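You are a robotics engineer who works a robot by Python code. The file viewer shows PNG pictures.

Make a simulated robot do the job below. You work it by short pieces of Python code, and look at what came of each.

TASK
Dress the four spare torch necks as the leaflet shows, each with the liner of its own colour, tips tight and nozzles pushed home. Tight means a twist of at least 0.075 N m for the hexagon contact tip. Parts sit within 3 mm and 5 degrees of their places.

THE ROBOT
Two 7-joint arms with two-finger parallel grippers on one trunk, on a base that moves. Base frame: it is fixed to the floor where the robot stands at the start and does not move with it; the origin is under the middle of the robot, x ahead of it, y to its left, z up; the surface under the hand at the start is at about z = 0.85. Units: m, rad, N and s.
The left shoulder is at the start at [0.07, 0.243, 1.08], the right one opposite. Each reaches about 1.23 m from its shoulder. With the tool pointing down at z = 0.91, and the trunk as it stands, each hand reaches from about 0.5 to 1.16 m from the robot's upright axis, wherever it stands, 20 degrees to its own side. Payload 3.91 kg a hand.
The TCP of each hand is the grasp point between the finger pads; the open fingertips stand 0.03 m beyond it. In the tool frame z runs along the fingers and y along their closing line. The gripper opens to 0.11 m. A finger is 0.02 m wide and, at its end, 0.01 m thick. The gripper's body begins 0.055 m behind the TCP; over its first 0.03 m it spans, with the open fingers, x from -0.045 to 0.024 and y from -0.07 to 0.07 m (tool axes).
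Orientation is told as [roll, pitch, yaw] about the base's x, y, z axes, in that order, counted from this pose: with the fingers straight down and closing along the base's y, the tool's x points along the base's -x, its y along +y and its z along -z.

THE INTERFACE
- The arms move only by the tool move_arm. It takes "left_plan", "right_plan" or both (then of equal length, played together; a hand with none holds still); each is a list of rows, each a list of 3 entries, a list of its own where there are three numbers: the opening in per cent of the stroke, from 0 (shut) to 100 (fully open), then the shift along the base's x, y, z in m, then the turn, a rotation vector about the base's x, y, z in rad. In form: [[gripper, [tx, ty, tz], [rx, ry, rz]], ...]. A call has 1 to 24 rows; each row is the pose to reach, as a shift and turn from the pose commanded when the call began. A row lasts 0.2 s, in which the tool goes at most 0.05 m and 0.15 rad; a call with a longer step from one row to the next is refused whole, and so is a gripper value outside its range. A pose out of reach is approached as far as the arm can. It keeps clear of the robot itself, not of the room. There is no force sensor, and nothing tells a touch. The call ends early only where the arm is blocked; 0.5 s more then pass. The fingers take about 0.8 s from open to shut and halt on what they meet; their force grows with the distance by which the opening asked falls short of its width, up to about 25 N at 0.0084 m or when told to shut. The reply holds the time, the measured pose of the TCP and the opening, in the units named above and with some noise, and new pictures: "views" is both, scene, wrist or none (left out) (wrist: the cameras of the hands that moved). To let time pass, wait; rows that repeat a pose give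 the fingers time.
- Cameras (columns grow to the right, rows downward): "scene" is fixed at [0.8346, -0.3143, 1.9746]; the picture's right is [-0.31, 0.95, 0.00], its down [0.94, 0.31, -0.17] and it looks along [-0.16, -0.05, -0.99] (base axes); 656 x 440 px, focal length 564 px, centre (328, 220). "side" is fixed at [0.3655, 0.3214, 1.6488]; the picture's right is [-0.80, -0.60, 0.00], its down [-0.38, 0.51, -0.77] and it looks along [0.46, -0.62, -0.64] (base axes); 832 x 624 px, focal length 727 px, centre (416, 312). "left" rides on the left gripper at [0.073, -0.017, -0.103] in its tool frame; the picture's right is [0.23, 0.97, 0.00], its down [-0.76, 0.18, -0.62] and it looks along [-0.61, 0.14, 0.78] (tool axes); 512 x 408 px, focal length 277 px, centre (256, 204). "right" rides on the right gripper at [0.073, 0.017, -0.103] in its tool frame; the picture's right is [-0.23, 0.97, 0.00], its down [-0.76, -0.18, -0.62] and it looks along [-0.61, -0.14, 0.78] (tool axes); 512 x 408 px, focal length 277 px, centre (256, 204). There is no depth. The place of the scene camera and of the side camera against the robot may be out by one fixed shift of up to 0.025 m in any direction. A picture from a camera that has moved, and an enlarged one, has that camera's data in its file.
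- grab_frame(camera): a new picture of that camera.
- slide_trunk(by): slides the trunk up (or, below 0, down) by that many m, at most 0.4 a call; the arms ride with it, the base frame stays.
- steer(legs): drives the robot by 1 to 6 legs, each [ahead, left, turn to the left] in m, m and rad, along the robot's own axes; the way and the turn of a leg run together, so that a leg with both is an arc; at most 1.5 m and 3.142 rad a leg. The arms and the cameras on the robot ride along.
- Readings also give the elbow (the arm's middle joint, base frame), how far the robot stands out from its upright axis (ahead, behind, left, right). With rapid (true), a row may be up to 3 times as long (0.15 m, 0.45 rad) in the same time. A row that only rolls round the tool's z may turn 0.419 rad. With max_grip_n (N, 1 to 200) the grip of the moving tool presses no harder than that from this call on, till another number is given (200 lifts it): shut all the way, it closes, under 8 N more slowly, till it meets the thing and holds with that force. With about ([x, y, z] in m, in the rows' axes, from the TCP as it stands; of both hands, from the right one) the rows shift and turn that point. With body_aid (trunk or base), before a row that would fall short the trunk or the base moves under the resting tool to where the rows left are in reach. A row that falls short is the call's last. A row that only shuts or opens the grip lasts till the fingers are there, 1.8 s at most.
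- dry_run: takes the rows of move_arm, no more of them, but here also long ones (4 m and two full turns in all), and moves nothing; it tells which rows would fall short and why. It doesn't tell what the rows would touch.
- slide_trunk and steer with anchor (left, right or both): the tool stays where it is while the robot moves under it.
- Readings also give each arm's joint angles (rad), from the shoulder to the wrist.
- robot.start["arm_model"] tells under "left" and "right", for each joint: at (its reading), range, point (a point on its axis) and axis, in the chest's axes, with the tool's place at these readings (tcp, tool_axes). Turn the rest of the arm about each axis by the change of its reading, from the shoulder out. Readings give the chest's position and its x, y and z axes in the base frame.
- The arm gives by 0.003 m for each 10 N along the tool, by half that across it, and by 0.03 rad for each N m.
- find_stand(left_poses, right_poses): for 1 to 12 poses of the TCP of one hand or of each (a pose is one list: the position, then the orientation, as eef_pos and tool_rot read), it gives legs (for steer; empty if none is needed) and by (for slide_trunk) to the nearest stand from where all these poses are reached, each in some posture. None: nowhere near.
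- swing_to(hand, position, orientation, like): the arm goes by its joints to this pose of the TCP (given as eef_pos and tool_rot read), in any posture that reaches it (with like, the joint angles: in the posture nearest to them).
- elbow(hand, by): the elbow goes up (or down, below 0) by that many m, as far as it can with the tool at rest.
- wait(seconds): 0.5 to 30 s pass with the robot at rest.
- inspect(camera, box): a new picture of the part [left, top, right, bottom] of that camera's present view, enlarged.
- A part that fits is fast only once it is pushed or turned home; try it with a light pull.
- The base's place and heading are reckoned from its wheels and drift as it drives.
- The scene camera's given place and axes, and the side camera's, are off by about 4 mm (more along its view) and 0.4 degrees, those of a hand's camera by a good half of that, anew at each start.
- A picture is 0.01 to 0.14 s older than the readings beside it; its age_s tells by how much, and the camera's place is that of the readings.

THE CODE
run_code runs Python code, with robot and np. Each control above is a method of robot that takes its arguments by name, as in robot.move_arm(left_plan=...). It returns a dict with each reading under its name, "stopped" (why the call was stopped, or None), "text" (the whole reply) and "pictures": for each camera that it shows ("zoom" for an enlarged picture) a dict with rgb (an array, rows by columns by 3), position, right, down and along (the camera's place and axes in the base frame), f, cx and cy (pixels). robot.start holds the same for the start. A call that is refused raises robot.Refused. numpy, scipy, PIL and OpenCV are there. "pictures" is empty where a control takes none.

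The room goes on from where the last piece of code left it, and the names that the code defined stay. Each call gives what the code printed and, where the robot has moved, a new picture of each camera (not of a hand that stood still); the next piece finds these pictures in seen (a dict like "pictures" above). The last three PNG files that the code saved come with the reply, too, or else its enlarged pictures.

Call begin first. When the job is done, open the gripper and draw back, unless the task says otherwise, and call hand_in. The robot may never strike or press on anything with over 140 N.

Request:
begin()

```text
The code runs in /workdir/runs/start0.
time: 0.0
left_eef_pos: [0.8627, 0.1519, 1.1892]
left_tool_rot: [0.002, -0.001, 0.0]
left_gripper_width: 0.1101
left_joint angles: [1.726, 0.529, -1.215, 1.4, 1.632, -2.014, 0.908]
left_elbow: [0.546, 0.4868, 1.1686]
right_eef_pos: [0.6208, -0.4026, 1.1948]
right_tool_rot: [-0.002, 0.001, 0.0]
right_gripper_width: 0.1099
right_joint angles: [-0.258, 2.199, 0.536, 1.96, -0.941, 1.517, -2.517]
right_elbow: [0.1848, -0.6711, 1.3931]
trunk travel left (down, up): [-0.525, 0.415]
robot x, y, heading: [-0.0028, -0.0021, 0.001]
stands out: [0.929, 0.27, 0.58, 0.772]
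chest position: [0.0099, -0.0006, 1.0794]
chest axes: [[1.0, 0.0, -0.009], [0.0, 1.0, 0.0018], [0.009, -0.0018, 1.0]]
at 0 s; pictures: scene, right, left, side
```

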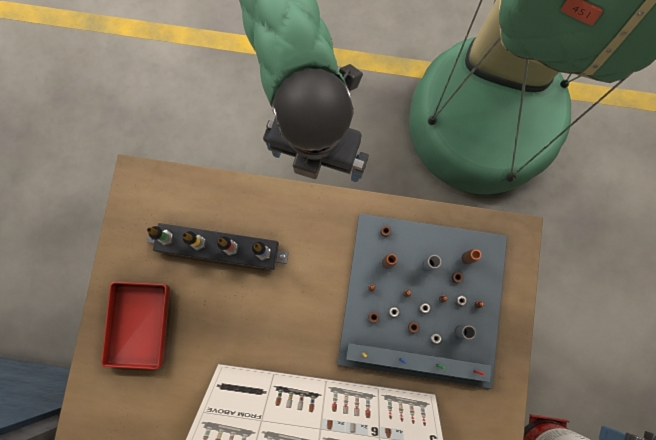

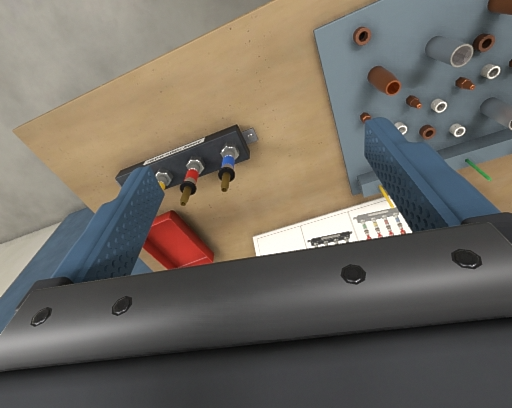

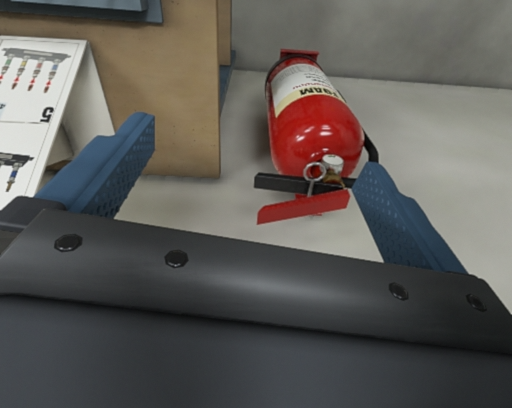

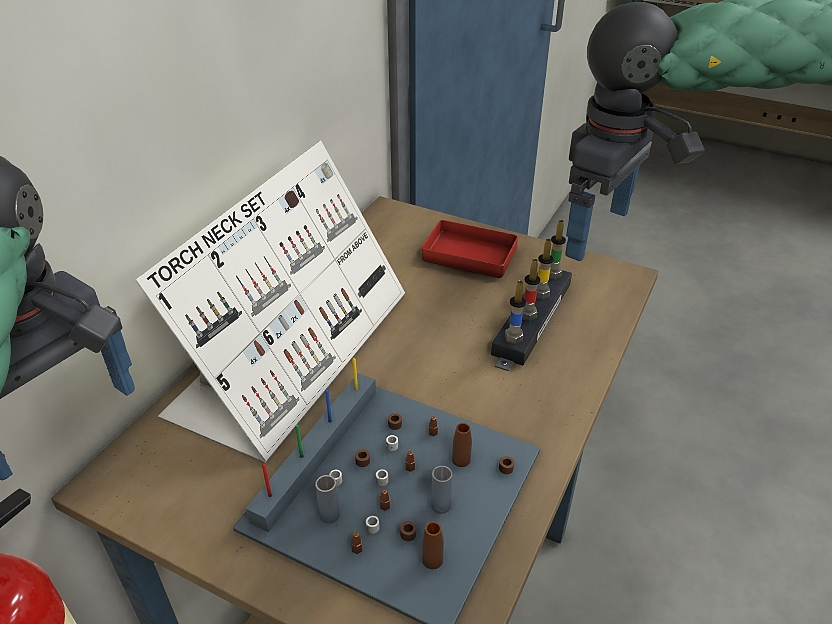

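```python
from PIL import Image
def save(p,name):
    Image.fromarray(np.asarray(p['rgb']).astype(np.uint8)).save(name)
r=robot.inspect(camera='side',box=[130,130,410,470]); save(r['pictures']['zoom'],'a.png')
r=robot.inspect(camera='side',box=[180,200,300,350]); save(r['pictures']['zoom'],'b.png')
r=robot.inspect(camera='side',box=[210,290,340,450]); save(r['pictures']['zoom'],'c.png')
print(r['text'])
print({k:(v if k!='rgb' else np.shape(v)) for k,v in r['pictures']['zoom'].items()})
print(robot.start.keys())
print(robot.start['arm_model'])
```

```text
3.90 times; it has an f, cx and cy of its own
{'position': array([0.3655, 0.3214, 1.6488]), 'right': array([-0.8019, -0.5975,  0.    ]), 'down': array([-0.38  ,  0.51  , -0.7716]), 'along': array([ 0.4611, -0.6187, -0.6361]), 'f': 2833.9, 'cx': 965.9, 'cy': 85.8, 'age_s': 0.124, 'rgb': (624, 832, 3)}
dict_keys(['stopped', 'text', 'time', 'left_eef_pos', 'left_tool_rot', 'left_gripper_width', 'left_joint angles', 'left_elbow', 'right_eef_pos', 'right_tool_rot', 'right_gripper_width', 'right_joint angles', 'right_elbow', 'trunk travel left (down, up)', 'robot x, y, heading', 'stands out', 'chest position', 'chest axes', 'pictures', 'arm_model'])
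{'left': {'at': [1.72596, 0.52918, -1.21545, 1.40028, 1.63136, -2.01394, 0.90775], 'range': [[-1.15192, 2.96706], [-0.40143, 2.56563], [-2.56563, 2.56563], [0.03491, 2.51327], [-2.86234, 2.86234], [-2.00713, 2.00713], [-3.00197, 3.00197]], 'point': [[0.0603, 0.1578, 0.001], [0.0603, 0.2444, 0.0009], [0.1985, 0.3263, 0.0236], [0.5361, 0.4875, 0.0923], [0.6523, 0.3975, 0.165], [0.8385, 0.1561, 0.3143], [0.8394, 0.156, 0.2593]], 'axis': [[0.0, -1.0, 0.0018], [-0.1634, 0.0017, 0.9866], [-0.8516, -0.5051, -0.1402], [0.3265, -0.3019, -0.8957], [-0.5486, 0.7111, -0.4397], [-0.7881, -0.6155, -0.0122], [-0.0171, 0.0021, 0.9999]], 'slides': [False, False, False, False, False, False, False], 'tcp': [0.8417, 0.1557, 0.1243], 'tool_axes': [[-0.9999, 0.0, -0.0171], [0.0, 1.0, -0.0021], [0.0171, -0.0021, -0.9999]]}, 'right': {'at': [-0.25848, 2.19842, 0.53651, 1.95983, -0.94003, 1.51634, -2.51607], 'range': [[-1.15192, 2.96706], [-0.40143, 2.56563], [-2.56563, 2.56563], [0.03491, 2.51327], [-2.86234, 2.86234], [-2.00713, 2.00713], [-3.00197, 3.00197]], 'point': [[0.0603, -0.154, 0.0016], [0.0603, -0.2406, 0.0017], [0.0838, -0.3718, 0.0943], [0.1734, -0.6667, 0.3172], [0.321, -0.5968, 0.3327], [0.596, -0.3983, 0.3183], [0.5969, -0.3985, 0.2633]], 'axis': [[0.0, -1.0, 0.0018], [-0.969, 0.0004, 0.247], [0.145, -0.8085, 0.5704], [-0.3236, 0.506, 0.7995], [0.8102, 0.5847, -0.0422], [-0.5856, 0.8105, -0.0123], [0.0172, -0.0028, -0.9998]], 'slides': [False, False, False, False, False, False, False], 'tcp': [0.5993, -0.3989, 0.1284], 'tool_axes': [[-0.9999, -0.0002, -0.0172], [-0.0001, 1.0, -0.0028], [0.0172, -0.0028, -0.9998]]}}
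at 0 s; pictures: a.png, b.png, c.png
```

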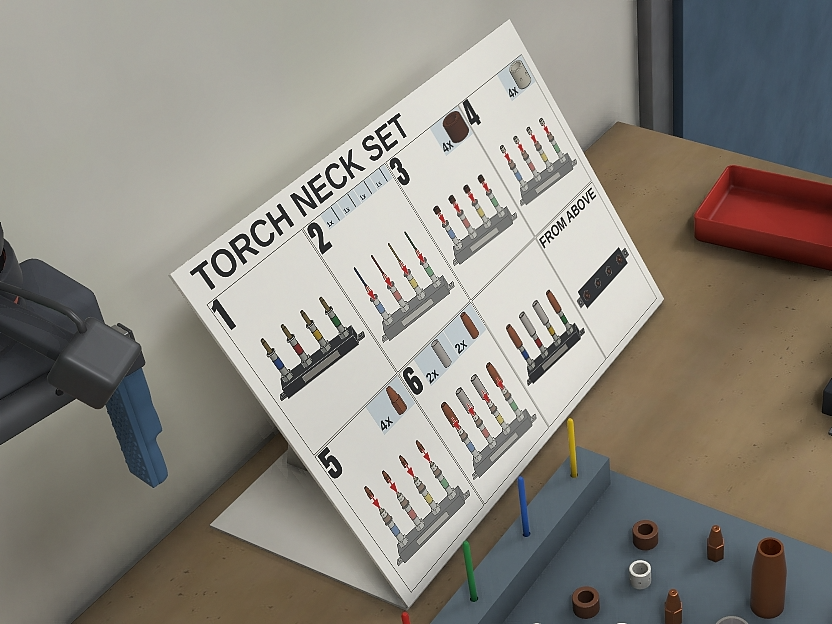

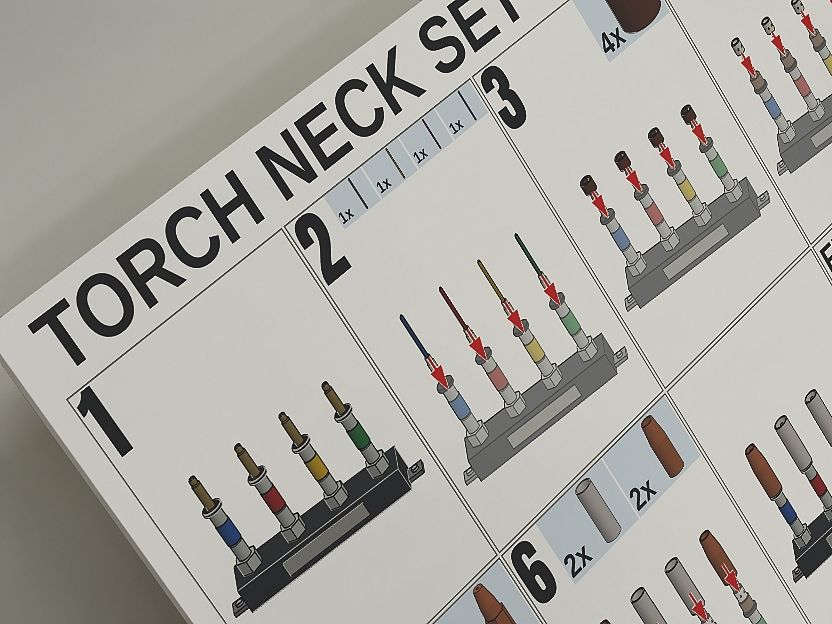

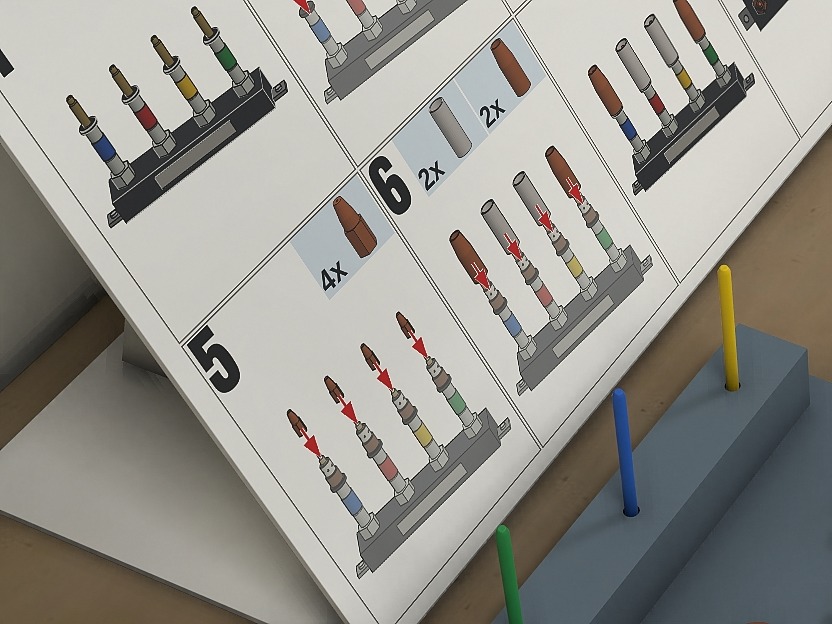

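```python
r=robot.inspect(camera='side',box=[260,140,400,260]); save(r['pictures']['zoom'],'a.png')
r=robot.inspect(camera='side',box=[290,225,410,350]); save(r['pictures']['zoom'],'b.png')
r=robot.inspect(camera='side',box=[470,210,600,380]); save(r['pictures']['zoom'],'c.png')
```

```text
at 0 s; pictures: a.png, b.png, c.png
```

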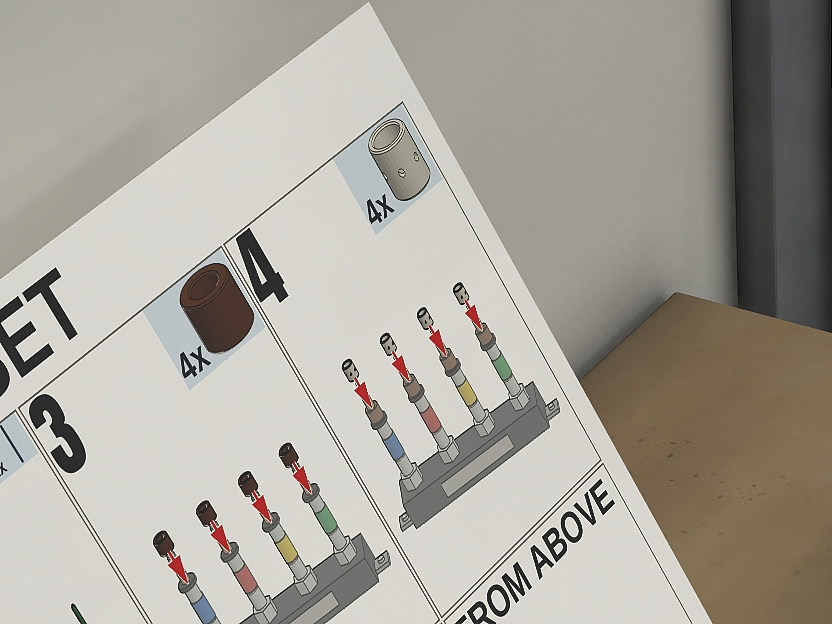

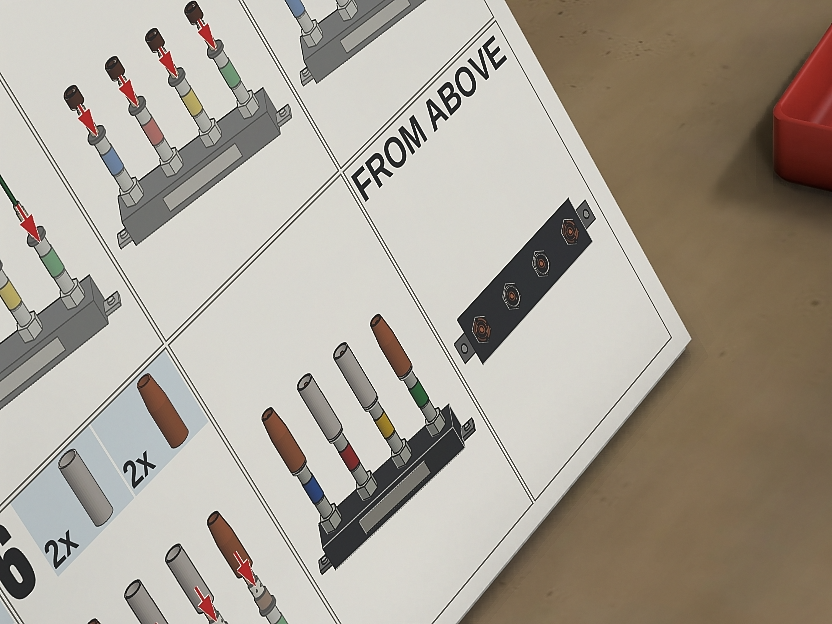

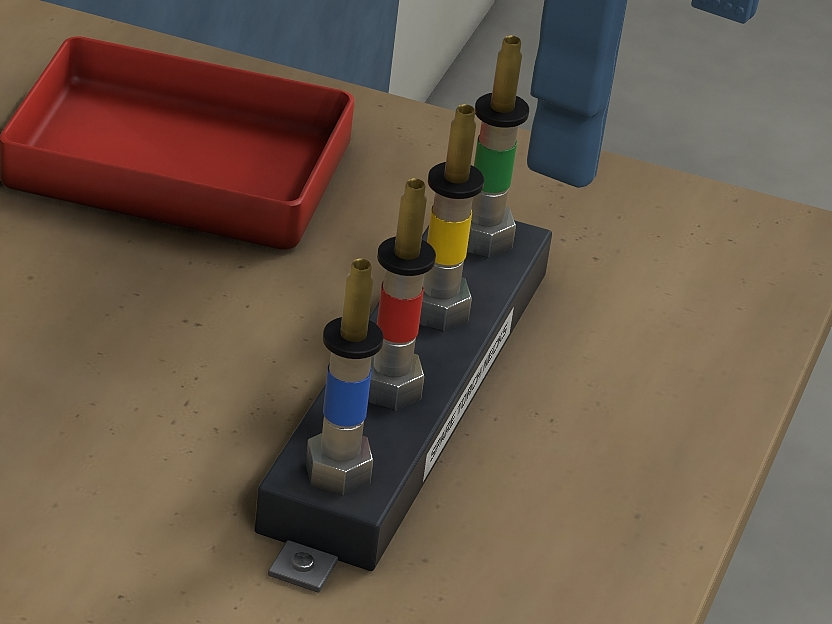

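```python
r=robot.inspect(camera='side',box=[230,340,550,600]); save(r['pictures']['zoom'],'a.png')
r=robot.inspect(camera='scene',box=[325,205,520,395]); save(r['pictures']['zoom'],'b.png')
r=robot.inspect(camera='scene',box=[140,200,300,300]); save(r['pictures']['zoom'],'c.png')
```

```text
at 0 s; pictures: a.png, b.png, c.png
```

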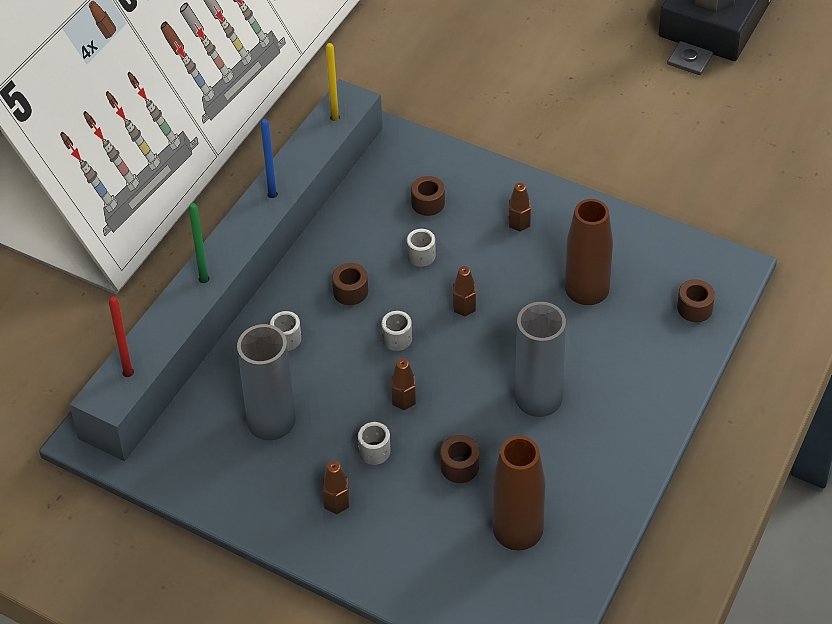

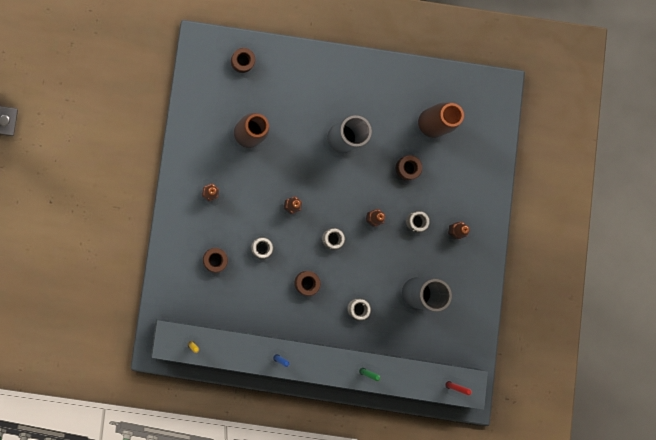

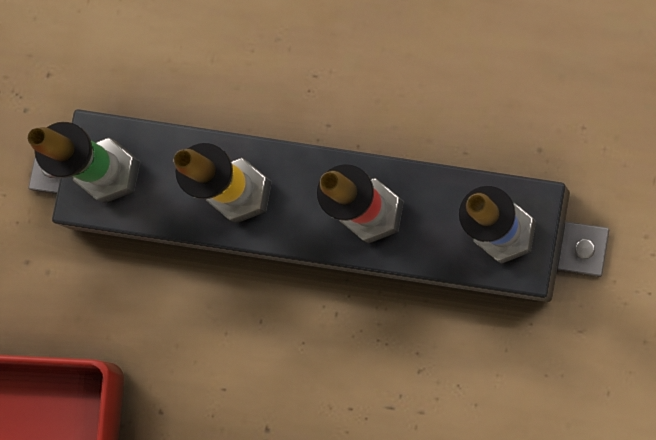

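```python
import cv2, json, pickle
from scipy.spatial.transform import Rotation as Rot
from scipy.optimize import least_squares
np.set_printoptions(precision=4,suppress=True,linewidth=160)
def ray(p,u,v):
    d=np.array(p['along'])+np.array(p['right'])*(u-p['cx'])/p['f']+np.array(p['down'])*(v-p['cy'])/p['f']
    return np.array(p['position'],float), d/np.linalg.norm(d)
def tri(rays):
    A=np.zeros((3,3));b=np.zeros(3)
    for o,d in rays:
        M=np.eye(3)-np.outer(d,d);A+=M;b+=M@o
    x=np.linalg.solve(A,b)
    return x,[np.linalg.norm(np.cross(x-o,d)) for o,d in rays]
def proj(p,X):
    d=np.array(X)-np.array(p['position'])
    z=d@np.array(p['along'])
    return np.array([p['cx']+p['f']*(d@np.array(p['right']))/z,p['cy']+p['f']*(d@np.array(p['down']))/z])
def onz(p,u,v,z):
    o,d=ray(p,u,v);return o+d*(z-o[2])/d[2]
S1=robot.inspect(camera='side',box=[230,340,550,600])['pictures']['zoom']
C1=robot.inspect(camera='scene',box=[325,205,520,395])['pictures']['zoom']
S2=robot.inspect(camera='side',box=[470,210,600,380])['pictures']['zoom']
C2=robot.inspect(camera='scene',box=[140,200,300,300])['pictures']['zoom']
pairs={'ly':((331,46),(196,349)),'lb':((265,122),(287,363)),'lg':((194,206),(379,377)),'lr':((114,298),(470,391)),
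'i1':((696,290),(243,59)),'i2':((428,186),(215,260)),'i3':((350,274),(308,283)),'i4':((460,448),(410,167)),
'd1':((421,237),(262,248)),'d2':((397,320),(334,238)),'d3':((285,320),(360,309)),'d4':((374,432),(419,221)),
't1':((520,187),(212,190)),'t2':((464,270),(295,204)),'t3':((403,363),(379,217)),'t4':((334,466),(464,229)),
'nc1':((591,211),(257,125)),'nc2':((520,452),(452,115)),'ng1':((541,321),(356,131)),'ng2':((262,344),(436,294)),
'tray0':((776,260),(181,21)),'tray1':((40,452),(490,423))}
rough={}
for k,(a,b) in pairs.items():
    x,e=tri([ray(S1,*a),ray(C1,*b)]);rough[k]=x;print(k,x,np.round(e,4))
pairs={'Nb':((361,264),(476,203)),'Nr':((415,184),(329,180)),'Ny':((465,110),(183,158)),'Ng':((512,41),(36,136)),'screw':((303,559),(585,248))}
for k,(a,b) in pairs.items():
    x,e=tri([ray(S2,*a),ray(C2,*b)]);rough[k]=x;print(k,x,np.round(e,4))
print(robot.start['text'])
```

```text
ly [ 0.8815 -0.2281  0.9451] [0.0013 0.0013]
lb [ 0.8699 -0.1584  0.9458] [0.0017 0.0017]
lg [ 0.8577 -0.0888  0.9469] [0.0016 0.0016]
lr [ 0.8462 -0.0199  0.9479] [0.0021 0.0021]
i1 [ 0.6421 -0.2569  0.87  ] [0.0014 0.0014]
i2 [ 0.8112 -0.2286  0.8698] [0.0014 0.0014]
i3 [ 0.8051 -0.1494  0.8702] [0.0017 0.0017]
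i4 [ 0.6861 -0.0956  0.8703] [0.0017 0.0017]
d1 [ 0.7895 -0.1944  0.8708] [0.0015 0.0015]
d2 [ 0.763  -0.1396  0.8712] [0.0017 0.0017]
d3 [ 0.812  -0.1024  0.8717] [0.002 0.002]
d4 [ 0.7272 -0.0761  0.8713] [0.0018 0.0018]
t1 [ 0.7581 -0.2492  0.8857] [0.0019 0.0019]
t2 [ 0.7474 -0.1805  0.8853] [0.0017 0.0017]
t3 [ 0.7357 -0.1114  0.8849] [0.0017 0.0017]
t4 [ 0.7236 -0.0417  0.8855] [0.0023 0.0023]
nc1 [ 0.699  -0.2325  0.9199] [0.0016 0.0016]
nc2 [ 0.6414 -0.0848  0.9194] [0.0014 0.0014]
ng1 [ 0.6783 -0.155   0.9193] [0.0015 0.0015]
ng2 [ 0.7832 -0.0577  0.9203] [0.0022 0.0022]
tray0 [ 0.6233 -0.3177  0.851 ] [0.0009 0.0009]
tray1 [0.867  0.0297 0.8552] [0.0026 0.0026]
Nb [ 0.7603 -0.4718  0.9887] [0.001 0.001]
Nr [ 0.7708 -0.5352  0.9883] [0.0011 0.0011]
Ny [ 0.7814 -0.5984  0.9878] [0.001 0.001]
Ng [ 0.7921 -0.6624  0.9871] [0.0008 0.0008]
screw [ 0.754  -0.4358  0.8535] [0.0009 0.0009]
time: 0.0
left_eef_pos: [0.8627, 0.1519, 1.1892]
left_tool_rot: [0.002, -0.001, 0.0]
left_gripper_width: 0.1101
left_joint angles: [1.726, 0.529, -1.215, 1.4, 1.632, -2.014, 0.908]
left_elbow: [0.546, 0.4868, 1.1686]
right_eef_pos: [0.6208, -0.4026, 1.1948]
right_tool_rot: [-0.002, 0.001, 0.0]
right_gripper_width: 0.1099
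right_joint angles: [-0.258, 2.199, 0.536, 1.96, -0.941, 1.517, -2.517]
right_elbow: [0.1848, -0.6711, 1.3931]
trunk travel left (down, up): [-0.525, 0.415]
robot x, y, heading: [-0.0028, -0.0021, 0.001]
stands out: [0.929, 0.27, 0.58, 0.772]
chest position: [0.0099, -0.0006, 1.0794]
chest axes: [[1.0, 0.0, -0.009], [0.0, 1.0, 0.0018], [0.009, -0.0018, 1.0]]
at 0 s; pictures: 012_zoom.png, 013_zoom.png, 014_zoom.png
```

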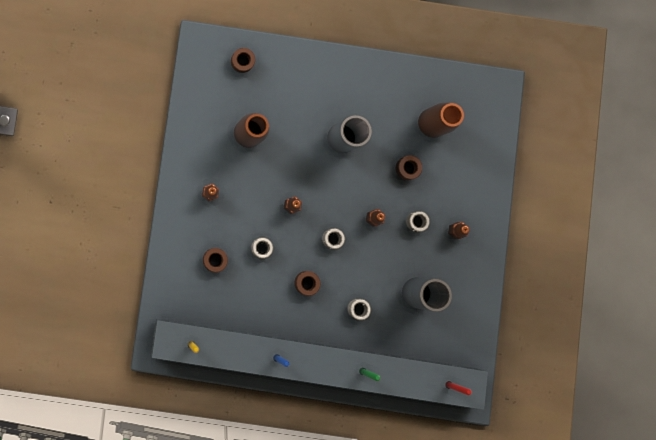

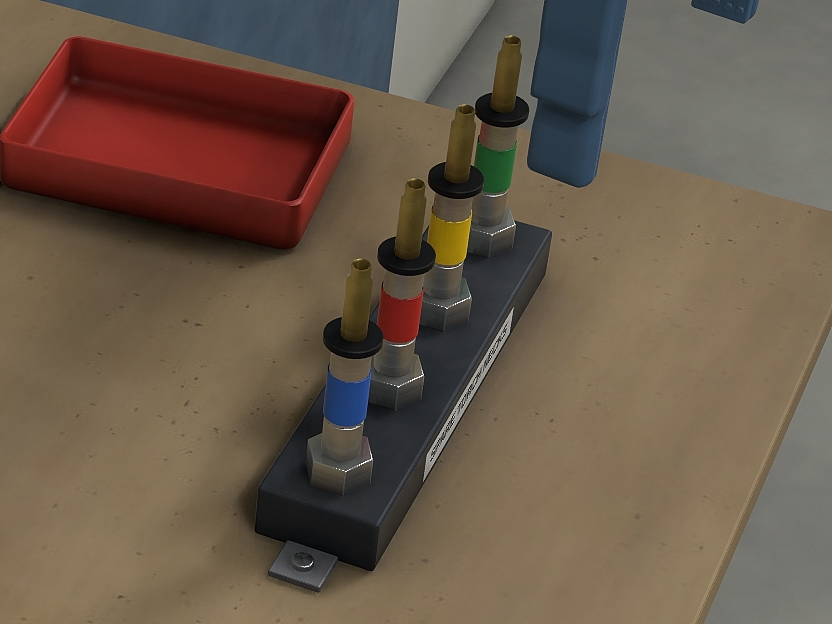

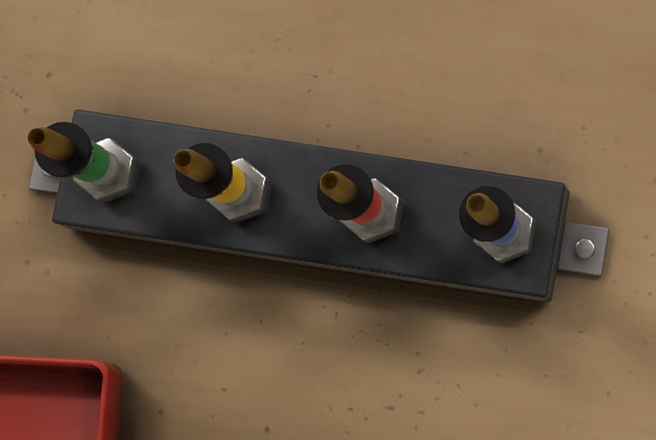

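```python
import time
R0=np.diag([-1.,1,-1])
def RT(rpy): return Rot.from_euler('xyz',rpy).as_matrix()@R0
def rpy(R): return Rot.from_matrix(R@R0).as_euler('xyz')
r=robot.grab_frame(camera='right'); print(r.keys()); print(r['text'])
for i in range(5):
    t=time.time();r=robot.grab_frame(camera='right');p=r['pictures']['right'];print(p['position'],p['along'],p['right'],time.time()-t)
for i in range(6):
    t=time.time();r=robot.wait(seconds=0.5);print(r['time'],r['right_eef_pos'],r['right_tool_rot'],r['right_gripper_width'],r['right_joint angles'],time.time()-t)
print(r['text'])
```

```text
dict_keys(['stopped', 'text', 'taken', 'pictures'])
taken
[ 0.548  -0.3854  1.2975] [ 0.6073 -0.1413 -0.7818] [ 0.2267  0.974  -0.0001] 0.5946886539459229
[ 0.548  -0.3854  1.2975] [ 0.6073 -0.1413 -0.7818] [ 0.2267  0.974  -0.0001] 0.5018789768218994
[ 0.548  -0.3854  1.2975] [ 0.6073 -0.1413 -0.7818] [ 0.2267  0.974  -0.0001] 0.4723224639892578
[ 0.548  -0.3854  1.2975] [ 0.6073 -0.1413 -0.7818] [ 0.2267  0.974  -0.0001] 0.48174309730529785
[ 0.548  -0.3854  1.2975] [ 0.6073 -0.1413 -0.7818] [ 0.2267  0.974  -0.0001] 0.42603611946105957
0.5 [0.6207, -0.4021, 1.195] [0.0, 0.002, 0.0] 0.1099 [-0.258, 2.199, 0.538, 1.96, -0.939, 1.517, -2.515] 0.2776329517364502
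1.0 [0.6207, -0.4021, 1.195] [0.0, 0.002, 0.0] 0.1099 [-0.258, 2.199, 0.538, 1.96, -0.939, 1.517, -2.515] 0.3035726547241211
1.5 [0.6216, -0.4015, 1.1938] [0.0, 0.002, 0.0] 0.1099 [-0.258, 2.197, 0.536, 1.96, -0.939, 1.517, -2.517] 0.3396732807159424
2.0 [0.6216, -0.4014, 1.1938] [0.0, 0.002, 0.0] 0.1099 [-0.258, 2.197, 0.536, 1.96, -0.939, 1.517, -2.517] 0.3502662181854248
2.5 [0.6216, -0.4014, 1.1938] [0.0, 0.002, 0.0] 0.1099 [-0.258, 2.197, 0.536, 1.96, -0.939, 1.517, -2.517] 0.3557906150817871
3.1 [0.6216, -0.4014, 1.1938] [0.0, 0.002, 0.0] 0.1099 [-0.258, 2.197, 0.536, 1.96, -0.939, 1.517, -2.517] 0.3532843589782715
time: 3.1
left_eef_pos: [0.8626, 0.1519, 1.1892]
left_tool_rot: [0.004, 0.001, 0.0]
left_gripper_width: 0.1101
left_joint angles: [1.726, 0.529, -1.216, 1.4, 1.632, -2.016, 0.908]
left_elbow: [0.5469, 0.485, 1.1685]
right_eef_pos: [0.6216, -0.4014, 1.1938]
right_tool_rot: [0.0, 0.002, 0.0]
right_gripper_width: 0.1099
right_joint angles: [-0.258, 2.197, 0.536, 1.96, -0.939, 1.517, -2.517]
right_elbow: [0.1859, -0.6663, 1.3923]
trunk travel left (down, up): [-0.525, 0.415]
robot x, y, heading: [-0.0028, -0.0021, 0.001]
stands out: [0.93, 0.27, 0.58, 0.772]
chest position: [0.0099, -0.0006, 1.0794]
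chest axes: [[1.0, 0.0, -0.009], [0.0, 1.0, 0.0018], [0.009, -0.0018, 1.0]]
at 3 s; pictures: scene, side
```

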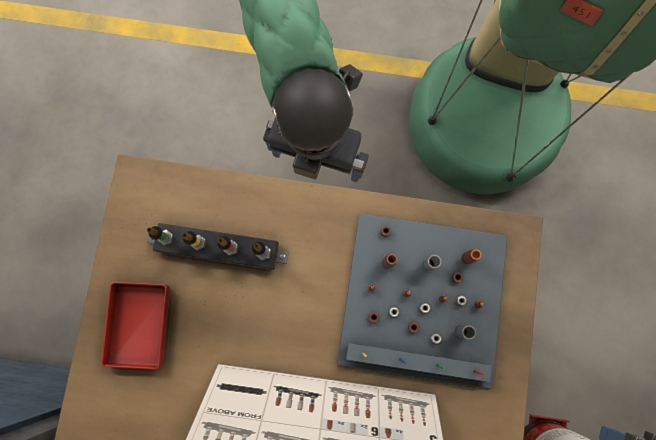

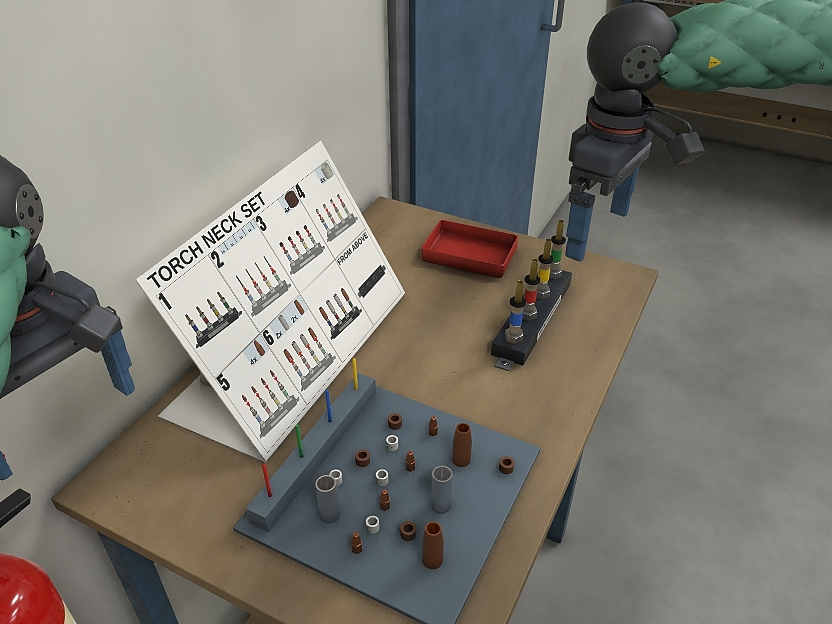

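```python
CMD={'right':[np.array([0.6212,-0.4020,1.1945]),RT([0,0,0]),100.],'left':[np.array([0.8627,0.1519,1.1892]),RT([0,0,0]),100.]}
LAST={}
def rows_to(hand,pos,R,grip,step,astep,hold=0):
    p0,Rc,g0=CMD[hand]
    dp=np.array(pos)-p0; rv=Rot.from_matrix(R@Rc.T).as_rotvec()
    n=max(1,int(np.ceil(max(np.linalg.norm(dp)/step,np.linalg.norm(rv)/astep)-1e-9)))
    rows=[[float(grip),(dp*(i+1)/n).tolist(),(rv*(i+1)/n).tolist()] for i in range(n)]
    return rows+[rows[-1]]*hold
def go(pos=None,R=None,grip=None,hand='right',step=0.03,astep=0.1,hold=0,d=None,yaw=None,quiet=False,**kw):
    p0,Rc,g0=CMD[hand]
    if pos is None: pos=p0.copy()
    pos=np.array(pos,float)
    if d is not None: pos=pos+np.array(d)
    if yaw is not None: R=RT([0,0,yaw])
    if R is None: R=Rc
    if grip is None: grip=g0
    while True:
        rows=rows_to(hand,pos,R,grip,step,astep,hold)
        done=len(rows)<=24
        rows=rows[:24]
        r=robot.move_arm(**{hand+'_plan':rows},**kw)
        LAST['r']=r
        p0,Rc,g0=CMD[hand]
        CMD[hand]=[p0+np.array(rows[-1][1]),Rot.from_rotvec(rows[-1][2]).as_matrix()@Rc,grip]
        if r['stopped']:
            print('STOPPED',r['stopped']);print(r['text'])
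            CMD[hand]=[np.array(r[hand+'_eef_pos']),RT(r[hand+'_tool_rot']),grip]
            return r
        if done: break
    if not quiet: rep(r,hand)
    return r
def rep(r,hand='right'):
    print('t',r['time'],hand,'pos',r[hand+'_eef_pos'],'err mm',np.round((np.array(r[hand+'_eef_pos'])-CMD[hand][0])*1e3,1),'rot',r[hand+'_tool_rot'],'w',r[hand+'_gripper_width'],'q',r[hand+'_joint angles'])
SIDE=robot.grab_frame(camera='side')['pictures']['side']
b1=onz(SIDE,264,462,0.85);b2=onz(SIDE,405,292,0.85);print(b1,b2)
TY=0.167
ex=np.array([np.cos(TY),np.sin(TY),0]);ey=np.array([-np.sin(TY),np.cos(TY),0]);ez=np.array([0,0,1.])
for b,px in ((b1,(137,278)),(b2,(322,141))):
    o,d=ray(SIDE,*px);t=((b-o)@ey)/(d@ey);print('top',o+t*d)
print(robot.dry_run(right_plan=[[100,[0.14,-0.1,-0.11],[0,0,TY]],[100,[0.17,-0.26,-0.19],[0,0,TY]],[100,[0.23,0.38,-0.2],[0,0,TY]],[100,[0.1,0.36,-0.31],[0,0,TY]],[100,[0.02,0.14,-0.31],[0,0,TY]]])['text'])
r=go([0.76,-0.50,1.09],yaw=TY)
print(r['text'])
```

```text
[ 0.9183 -0.0687  0.85  ] [ 0.9939 -0.4889  0.85  ]
top [ 1.0622 -0.0444  1.1175]
top [ 1.1423 -0.4639  1.1092]
right hand would fall short: row 2, 3, 4 (row 2: joint 1, 7 at its end (1 is at the shoulder); short by 0.046 m and 0.0 rad; another posture of the arm reaches the last pose; with body_aid the robot looks for a place from which the rows are in reach)
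t 5.6 right pos [0.7586, -0.5014, 1.0918] err mm [-1.4 -1.4  1.8] rot [0.003, 0.003, 0.165] w 0.1099 q [-0.56, 2.218, 0.536, 1.669, -1.044, 1.401, -2.906]
time: 5.6
left_eef_pos: [0.8626, 0.152, 1.1893]
left_tool_rot: [0.004, 0.001, 0.0]
left_gripper_width: 0.1101
left_joint angles: [1.726, 0.531, -1.215, 1.403, 1.632, -2.016, 0.909]
left_elbow: [0.5454, 0.4844, 1.1684]
right_eef_pos: [0.7586, -0.5014, 1.0918]
right_tool_rot: [0.003, 0.003, 0.165]
right_gripper_width: 0.1099
right_joint angles: [-0.56, 2.218, 0.536, 1.669, -1.044, 1.401, -2.906]
right_elbow: [0.2788, -0.6616, 1.3516]
right joints allow a turn about the tool's z of: [6.109, -0.175]
trunk travel left (down, up): [-0.525, 0.415]
robot x, y, heading: [-0.0028, -0.0021, 0.001]
stands out: [0.929, 0.27, 0.58, 0.762]
chest position: [0.0108, -0.0016, 1.0797]
chest axes: [[1.0, 0.0001, -0.0099], [0.0, 1.0, 0.002], [0.0099, -0.002, 0.9999]]
at 6 s; pictures: scene, right, side
```

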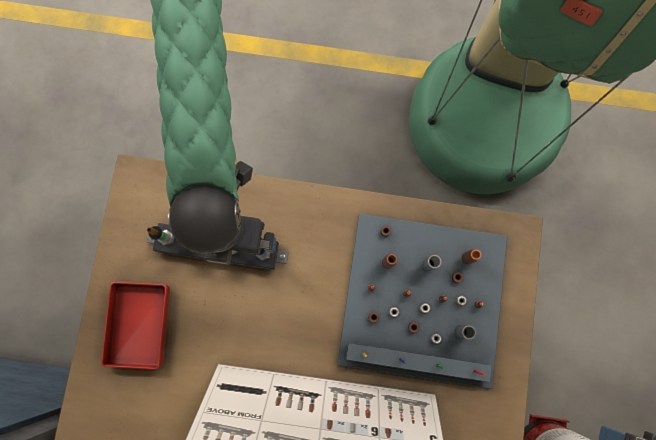

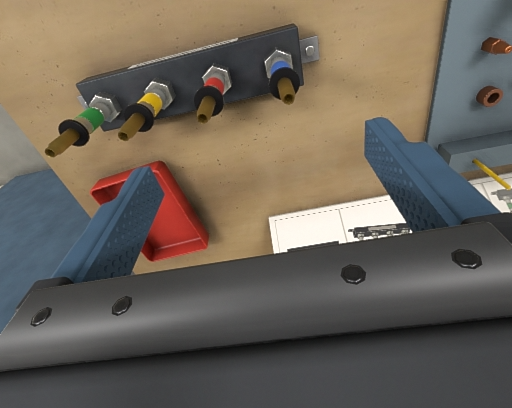

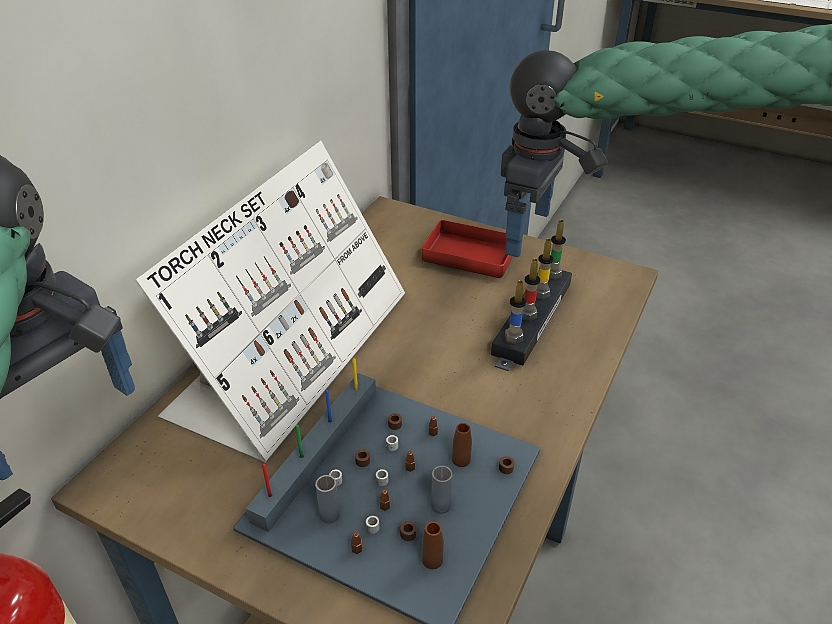

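```python
AM=robot.start['arm_model']
def fk(hand,q,chest_p,chest_R,allpts=False):
    m=AM[hand];R=np.eye(3);t=np.zeros(3);pts=[]
    for i in range(7):
        a=np.array(m['axis'][i]);a=a/np.linalg.norm(a);p=np.array(m['point'][i])
        pts.append(chest_p+chest_R@(R@p+t))
        Ri=Rot.from_rotvec(a*(q[i]-m['at'][i])).as_matrix()
        t=R@(p-Ri@p)+t;R=R@Ri
    P=chest_p+chest_R@(R@np.array(m['tcp'])+t);RR=chest_R@R@np.array(m['tool_axes']).T
    return (P,RR,pts) if allpts else (P,RR)
r=LAST['r'];cp=np.array(r['chest position']);cR=np.array(r['chest axes']).T
P,RR=fk('right',r['right_joint angles'],cp,cR);print(P,rpy(RR),r['right_eef_pos'])
def ik(hand,pos,R,q0,cp,w=0.02):
    rg=np.array(AM[hand]['range']);mid=rg.mean(1);half=(rg[:,1]-rg[:,0])/2
    def f(q):
        P,RR=fk(hand,q,cp,cR)
        return np.r_[(P-pos)*10,Rot.from_matrix(RR@R.T).as_rotvec()*3,w*((q-mid)/half)**3]
    s=least_squares(f,np.clip(q0,rg[:,0]+1e-3,rg[:,1]-1e-3),bounds=(rg[:,0],rg[:,1]))
    P,RR,pts=fk(hand,s.x,cp,cR,True)
    return s.x,np.linalg.norm(P-pos),pts[3]
tests=[[0.76,-0.47,1.02],[0.79,-0.66,1.0],[0.85,-0.02,0.96],[0.72,-0.04,0.885],[0.64,-0.257,0.885]]
for dz in (0,0.2,0.35):
  for q0 in ([-0.56,2.218,0.536,1.669,2.098,-1.401,0.236],[1.2,0.6,1.0,1.4,-1.6,-1.8,0]):
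    print('dz',dz)
    for t in tests:
        q,e,el=ik('right',np.array(t),RT([0,0,TY]),np.array(q0),cp+[0,0,dz]);print('  ',t,np.round(q,2),round(e,4),np.round(el,2))
```

```text
[ 0.75   -0.4982  1.0999] [ 0.001  -0.0074  0.165 ] [0.7586, -0.5014, 1.0918]
dz 0
   [0.76, -0.47, 1.02] [-0.7   2.2   0.6   1.72  2.02 -1.32  0.31] 0.0 [ 0.31 -0.67  1.32]
   [0.79, -0.66, 1.0] [-0.73  2.14  0.49  1.42  2.04 -1.34 -0.04] 0.0 [ 0.3  -0.69  1.29]
   [0.85, -0.02, 0.96] [-1.15  2.57  1.15  1.72  1.88 -1.2   0.87] 0.0769 [ 0.51 -0.51  1.26]
   [0.72, -0.04, 0.885] [-1.15  2.57  1.06  1.94  1.81 -1.14  1.06] 0.0333 [ 0.51 -0.51  1.26]
   [0.64, -0.257, 0.885] [-0.87  2.32  0.69  2.13  1.82 -1.07  0.87] 0.0 [ 0.39 -0.62  1.31]
dz 0
   [0.76, -0.47, 1.02] [ 1.38 -0.4   1.07  1.7  -1.44 -2.01 -1.4 ] 0.0072 [ 0.58 -0.06  1.  ]
   [0.79, -0.66, 1.0] [ 1.88 -0.14  1.8   1.42 -1.91 -1.45 -1.39] 0.0 [ 0.59 -0.2   1.24]
   [0.85, -0.02, 0.96] [ 0.83 -0.4   0.03  1.51 -0.41 -2.01 -0.17] 0.0751 [ 0.46 -0.03  0.77]
   [0.72, -0.04, 0.885] [ 0.45 -0.4  -0.11  1.93 -0.47 -2.01 -0.24] 0.0746 [ 0.32 -0.03  0.65]
   [0.64, -0.257, 0.885] [ 0.45 -0.4   0.24  2.17 -0.75 -2.01 -0.83] 0.0752 [ 0.32 -0.04  0.64]
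dz 0.2
   [0.76, -0.47, 1.02] [-0.92  2.24  0.5   1.74  1.92 -1.01  0.36] 0.0 [ 0.37 -0.65  1.47]
   [0.79, -0.66, 1.0] [-0.97  2.17  0.41  1.42  2.06 -1.03 -0.05] 0.0 [ 0.35 -0.68  1.43]
   [0.85, -0.02, 0.96] [-1.15  2.57  0.86  1.82  1.81 -0.84  0.89] 0.1349 [ 0.51 -0.51  1.45]
   [0.72, -0.04, 0.885] [-1.15  2.57  0.75  2.01  1.66 -0.74  1.09] 0.1142 [ 0.51 -0.52  1.45]
   [0.64, -0.257, 0.885] [-1.15  2.44  0.57  2.05  1.55 -0.79  1.03] 0.0 [ 0.47 -0.57  1.43]
dz 0.2
   [0.76, -0.47, 1.02] [ 1.06 -0.4   1.02  1.74 -1.13 -1.94 -1.29] 0.0 [ 0.52 -0.06  1.05]
   [0.79, -0.66, 1.0] [ 1.64 -0.13  1.84  1.42 -1.68 -1.32 -1.44] 0.0 [ 0.61 -0.21  1.31]
   [0.85, -0.02, 0.96] [ 0.64 -0.4   0.04  1.48 -0.41 -2.01 -0.17] 0.024 [ 0.4  -0.03  0.9 ]
   [0.72, -0.04, 0.885] [ 0.32 -0.4  -0.05  1.8  -0.43 -2.01 -0.22] 0.0225 [ 0.26 -0.03  0.82]
   [0.64, -0.257, 0.885] [ 0.27 -0.4   0.31  2.06 -0.55 -2.01 -0.7 ] 0.0258 [ 0.24 -0.04  0.81]
dz 0.35
   [0.76, -0.47, 1.02] [-1.15  2.33  0.45  1.66  1.89 -0.78  0.37] 0.0 [ 0.43 -0.62  1.56]
   [0.79, -0.66, 1.0] [-1.15  2.44  0.08  1.33  2.56 -0.66 -0.32] 0.0003 [ 0.47 -0.59  1.56]
   [0.85, -0.02, 0.96] [-1.15  2.57  0.68  1.87  1.73 -0.61  0.93] 0.2126 [ 0.51 -0.52  1.59]
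   [0.72, -0.04, 0.885] [-1.15  2.57  0.57  2.03  1.54 -0.52  1.14] 0.2089 [ 0.51 -0.52  1.59]
   [0.64, -0.257, 0.885] [-1.15  2.57  0.31  2.02  1.45 -0.44  1.12] 0.085 [ 0.51 -0.53  1.58]
dz 0.35
   [0.76, -0.47, 1.02] [ 0.73 -0.28  0.82  1.66 -0.74 -1.94 -1.06] 0.0 [ 0.44 -0.12  1.05]
   [0.79, -0.66, 1.0] [ 1.4  -0.11  1.79  1.33 -1.45 -1.3  -1.42] 0.0 [ 0.6  -0.22  1.33]
   [0.85, -0.02, 0.96] [ 1.25  0.39 -1.6   1.36  1.31 -1.36  0.84] 0.0 [ 0.56 -0.41  1.26]
   [0.72, -0.04, 0.885] [ 1.1   0.51 -1.61  1.63  1.13 -1.34  1.02] 0.0 [ 0.51 -0.47  1.21]
   [0.64, -0.257, 0.885] [ 0.95  0.91 -1.49  1.89  1.07 -1.31  0.86] 0.0 [ 0.36 -0.65  1.22]
at 6 s; pictures: none, as the robot has not moved
```

```python
def zoom(cam,box): return robot.inspect(camera=cam,box=[int(b) for b in box])['pictures']['zoom']
z1=zoom('right',[240,45,325,113]);save(z1,'a.png')
z2=zoom('right',[35,80,185,165]);save(z2,'b.png')
z3=zoom('side',[470,265,575,350]);save(z3,'c.png')
for z in (z1,z2,z3): print({k:(v if k!='rgb' else np.shape(v)) for k,v in z.items()})
```

```text
{'position': array([ 0.6852, -0.4952,  1.193 ]), 'right': array([0.0635, 0.9979, 0.0039]), 'down': array([ 0.7823, -0.0523,  0.6208]), 'along': array([ 0.6197, -0.0364, -0.7839]), 'f': 1663.1, 'cx': 97.0, 'cy': 954.0, 'age_s': 0.036, 'rgb': (408, 512, 3)}
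{'position': array([ 0.6852, -0.4952,  1.193 ]), 'right': array([0.0635, 0.9979, 0.0039]), 'down': array([ 0.7823, -0.0523,  0.6208]), 'along': array([ 0.6197, -0.0364, -0.7839]), 'f': 946.1, 'cx': 754.3, 'cy': 482.2, 'age_s': 0.036, 'rgb': (408, 512, 3)}
{'position': array([0.3655, 0.3214, 1.6488]), 'right': array([-0.8019, -0.5975,  0.    ]), 'down': array([-0.38  ,  0.51  , -0.7716]), 'along': array([ 0.4611, -0.6187, -0.6361]), 'f': 5334.5, 'cx': -365.8, 'cy': 345.0, 'age_s': 0.096, 'rgb': (624, 832, 3)}
at 6 s; pictures: a.png, b.png, c.png
```

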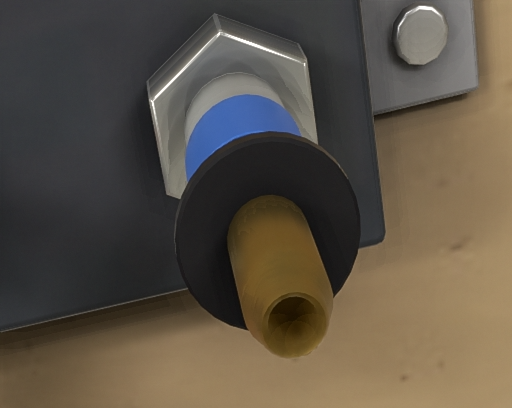

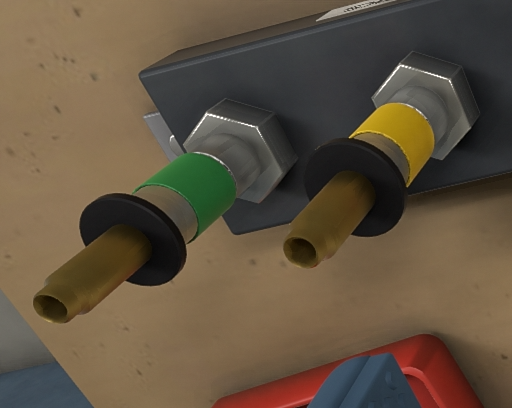

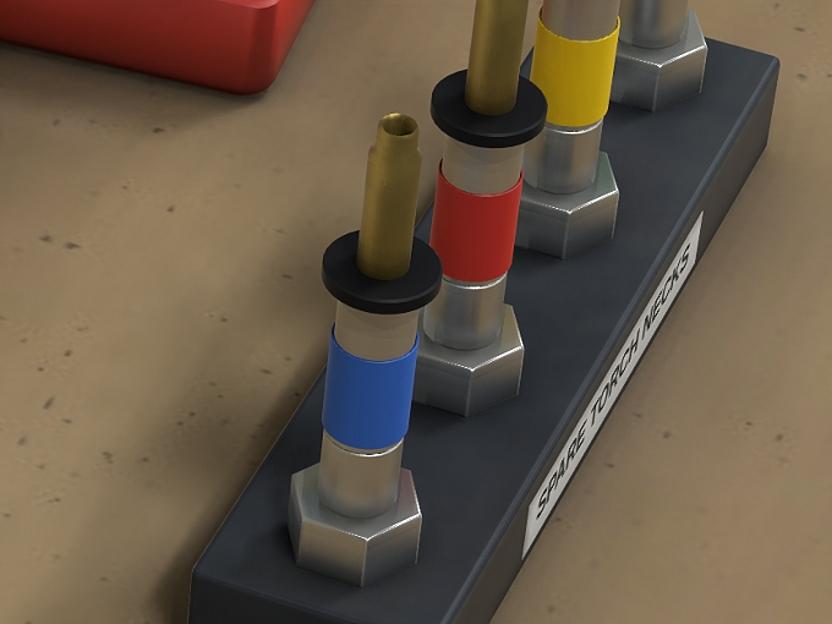

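```python
tests=[[0.76,-0.47,1.02],[0.76,-0.47,1.15],[0.79,-0.66,1.0],[0.79,-0.66,1.15],[0.85,-0.02,0.96],[0.85,-0.02,1.15],[0.72,-0.04,0.885],[0.64,-0.257,0.885]]
for dz in (0,0.15,0.3):
  for q0 in ([1.25,0.39,-1.6,1.36,1.31,-1.36,0.84],):
    print('dz',dz)
    for t in tests:
        q,e,el=ik('right',np.array(t),RT([0,0,TY]),np.array(q0),cp+[0,0,dz]);print('  ',t,np.round(q,2),round(e,4),np.round(el,2))
print(robot.find_stand(right_poses=[t+[0,0,TY] for t in tests])['text'])
```

```text
dz 0
   [0.76, -0.47, 1.02] [ 1.88  1.13 -1.73  1.72  1.72 -1.67  0.42] 0.0 [ 0.33 -0.71  1.15]
   [0.76, -0.47, 1.15] [ 2.11  1.06 -1.81  1.62  1.84 -1.79  0.39] 0.0 [ 0.33 -0.7   1.22]
   [0.79, -0.66, 1.0] [ 1.8   1.2  -1.68  1.42  1.64 -1.69  0.05] 0.0 [ 0.3  -0.73  1.13]
   [0.79, -0.66, 1.15] [ 2.08  1.12 -1.82  1.31  1.73 -1.83  0.02] 0.0 [ 0.31 -0.71  1.2 ]
   [0.85, -0.02, 0.96] [ 1.77  0.43 -1.73  1.5   1.75 -1.51  0.88] 0.0 [ 0.57 -0.43  1.17]
   [0.85, -0.02, 1.15] [ 2.    0.39 -1.74  1.38  1.96 -1.64  0.81] 0.0 [ 0.54 -0.41  1.29]
   [0.72, -0.04, 0.885] [ 1.7   0.57 -1.74  1.87  1.65 -1.44  1.11] 0.0 [ 0.54 -0.5   1.14]
   [0.64, -0.257, 0.885] [ 1.67  1.03 -1.7   2.13  1.59 -1.51  0.94] 0.0 [ 0.38 -0.69  1.11]
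dz 0.15
   [0.76, -0.47, 1.02] [ 1.58  1.15 -1.61  1.75  1.57 -1.53  0.43] 0.0 [ 0.33 -0.72  1.23]
   [0.76, -0.47, 1.15] [ 1.84  1.13 -1.71  1.73  1.7  -1.65  0.42] 0.0 [ 0.33 -0.72  1.29]
   [0.79, -0.66, 1.0] [ 1.49  1.21 -1.53  1.44  1.55 -1.53  0.06] 0.0 [ 0.3  -0.74  1.21]
   [0.79, -0.66, 1.15] [ 1.8   1.2  -1.68  1.42  1.64 -1.69  0.05] 0.0 [ 0.3  -0.73  1.28]
   [0.85, -0.02, 0.96] [ 1.55  0.43 -1.7   1.5   1.56 -1.44  0.9 ] 0.0 [ 0.58 -0.43  1.22]
   [0.85, -0.02, 1.15] [ 1.82  0.42 -1.73  1.48  1.8  -1.53  0.87] 0.0 [ 0.57 -0.43  1.35]
   [0.72, -0.04, 0.885] [ 1.45  0.56 -1.72  1.82  1.42 -1.4   1.11] 0.0 [ 0.54 -0.5   1.17]
   [0.64, -0.257, 0.885] [ 1.35  1.01 -1.62  2.08  1.35 -1.42  0.93] 0.0 [ 0.38 -0.68  1.16]
dz 0.3
   [0.76, -0.47, 1.02] [ 1.27  1.11 -1.49  1.69  1.41 -1.4   0.42] 0.0 [ 0.33 -0.71  1.3 ]
   [0.76, -0.47, 1.15] [ 1.53  1.15 -1.6   1.74  1.54 -1.51  0.43] 0.0 [ 0.33 -0.72  1.37]
   [0.79, -0.66, 1.0] [ 1.19  1.16 -1.39  1.37  1.46 -1.37  0.04] 0.0 [ 0.3  -0.72  1.29]
   [0.79, -0.66, 1.15] [ 1.49  1.21 -1.53  1.44  1.55 -1.53  0.06] 0.0 [ 0.3  -0.74  1.36]
   [0.85, -0.02, 0.96] [ 1.33  0.4  -1.63  1.41  1.37 -1.38  0.86] 0.0 [ 0.57 -0.42  1.25]
   [0.85, -0.02, 1.15] [ 1.61  0.43 -1.71  1.5   1.62 -1.45  0.9 ] 0.0 [ 0.58 -0.44  1.4 ]
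   [0.72, -0.04, 0.885] [ 1.19  0.53 -1.64  1.69  1.2  -1.35  1.05] 0.0 [ 0.52 -0.48  1.2 ]
   [0.64, -0.257, 0.885] [ 1.04  0.94 -1.52  1.95  1.13 -1.34  0.88] 0.0 [ 0.37 -0.66  1.21]
legs: [[0.075, 0.0, 0.0]]
by: 0.0
at 6 s; pictures: scene, side
```

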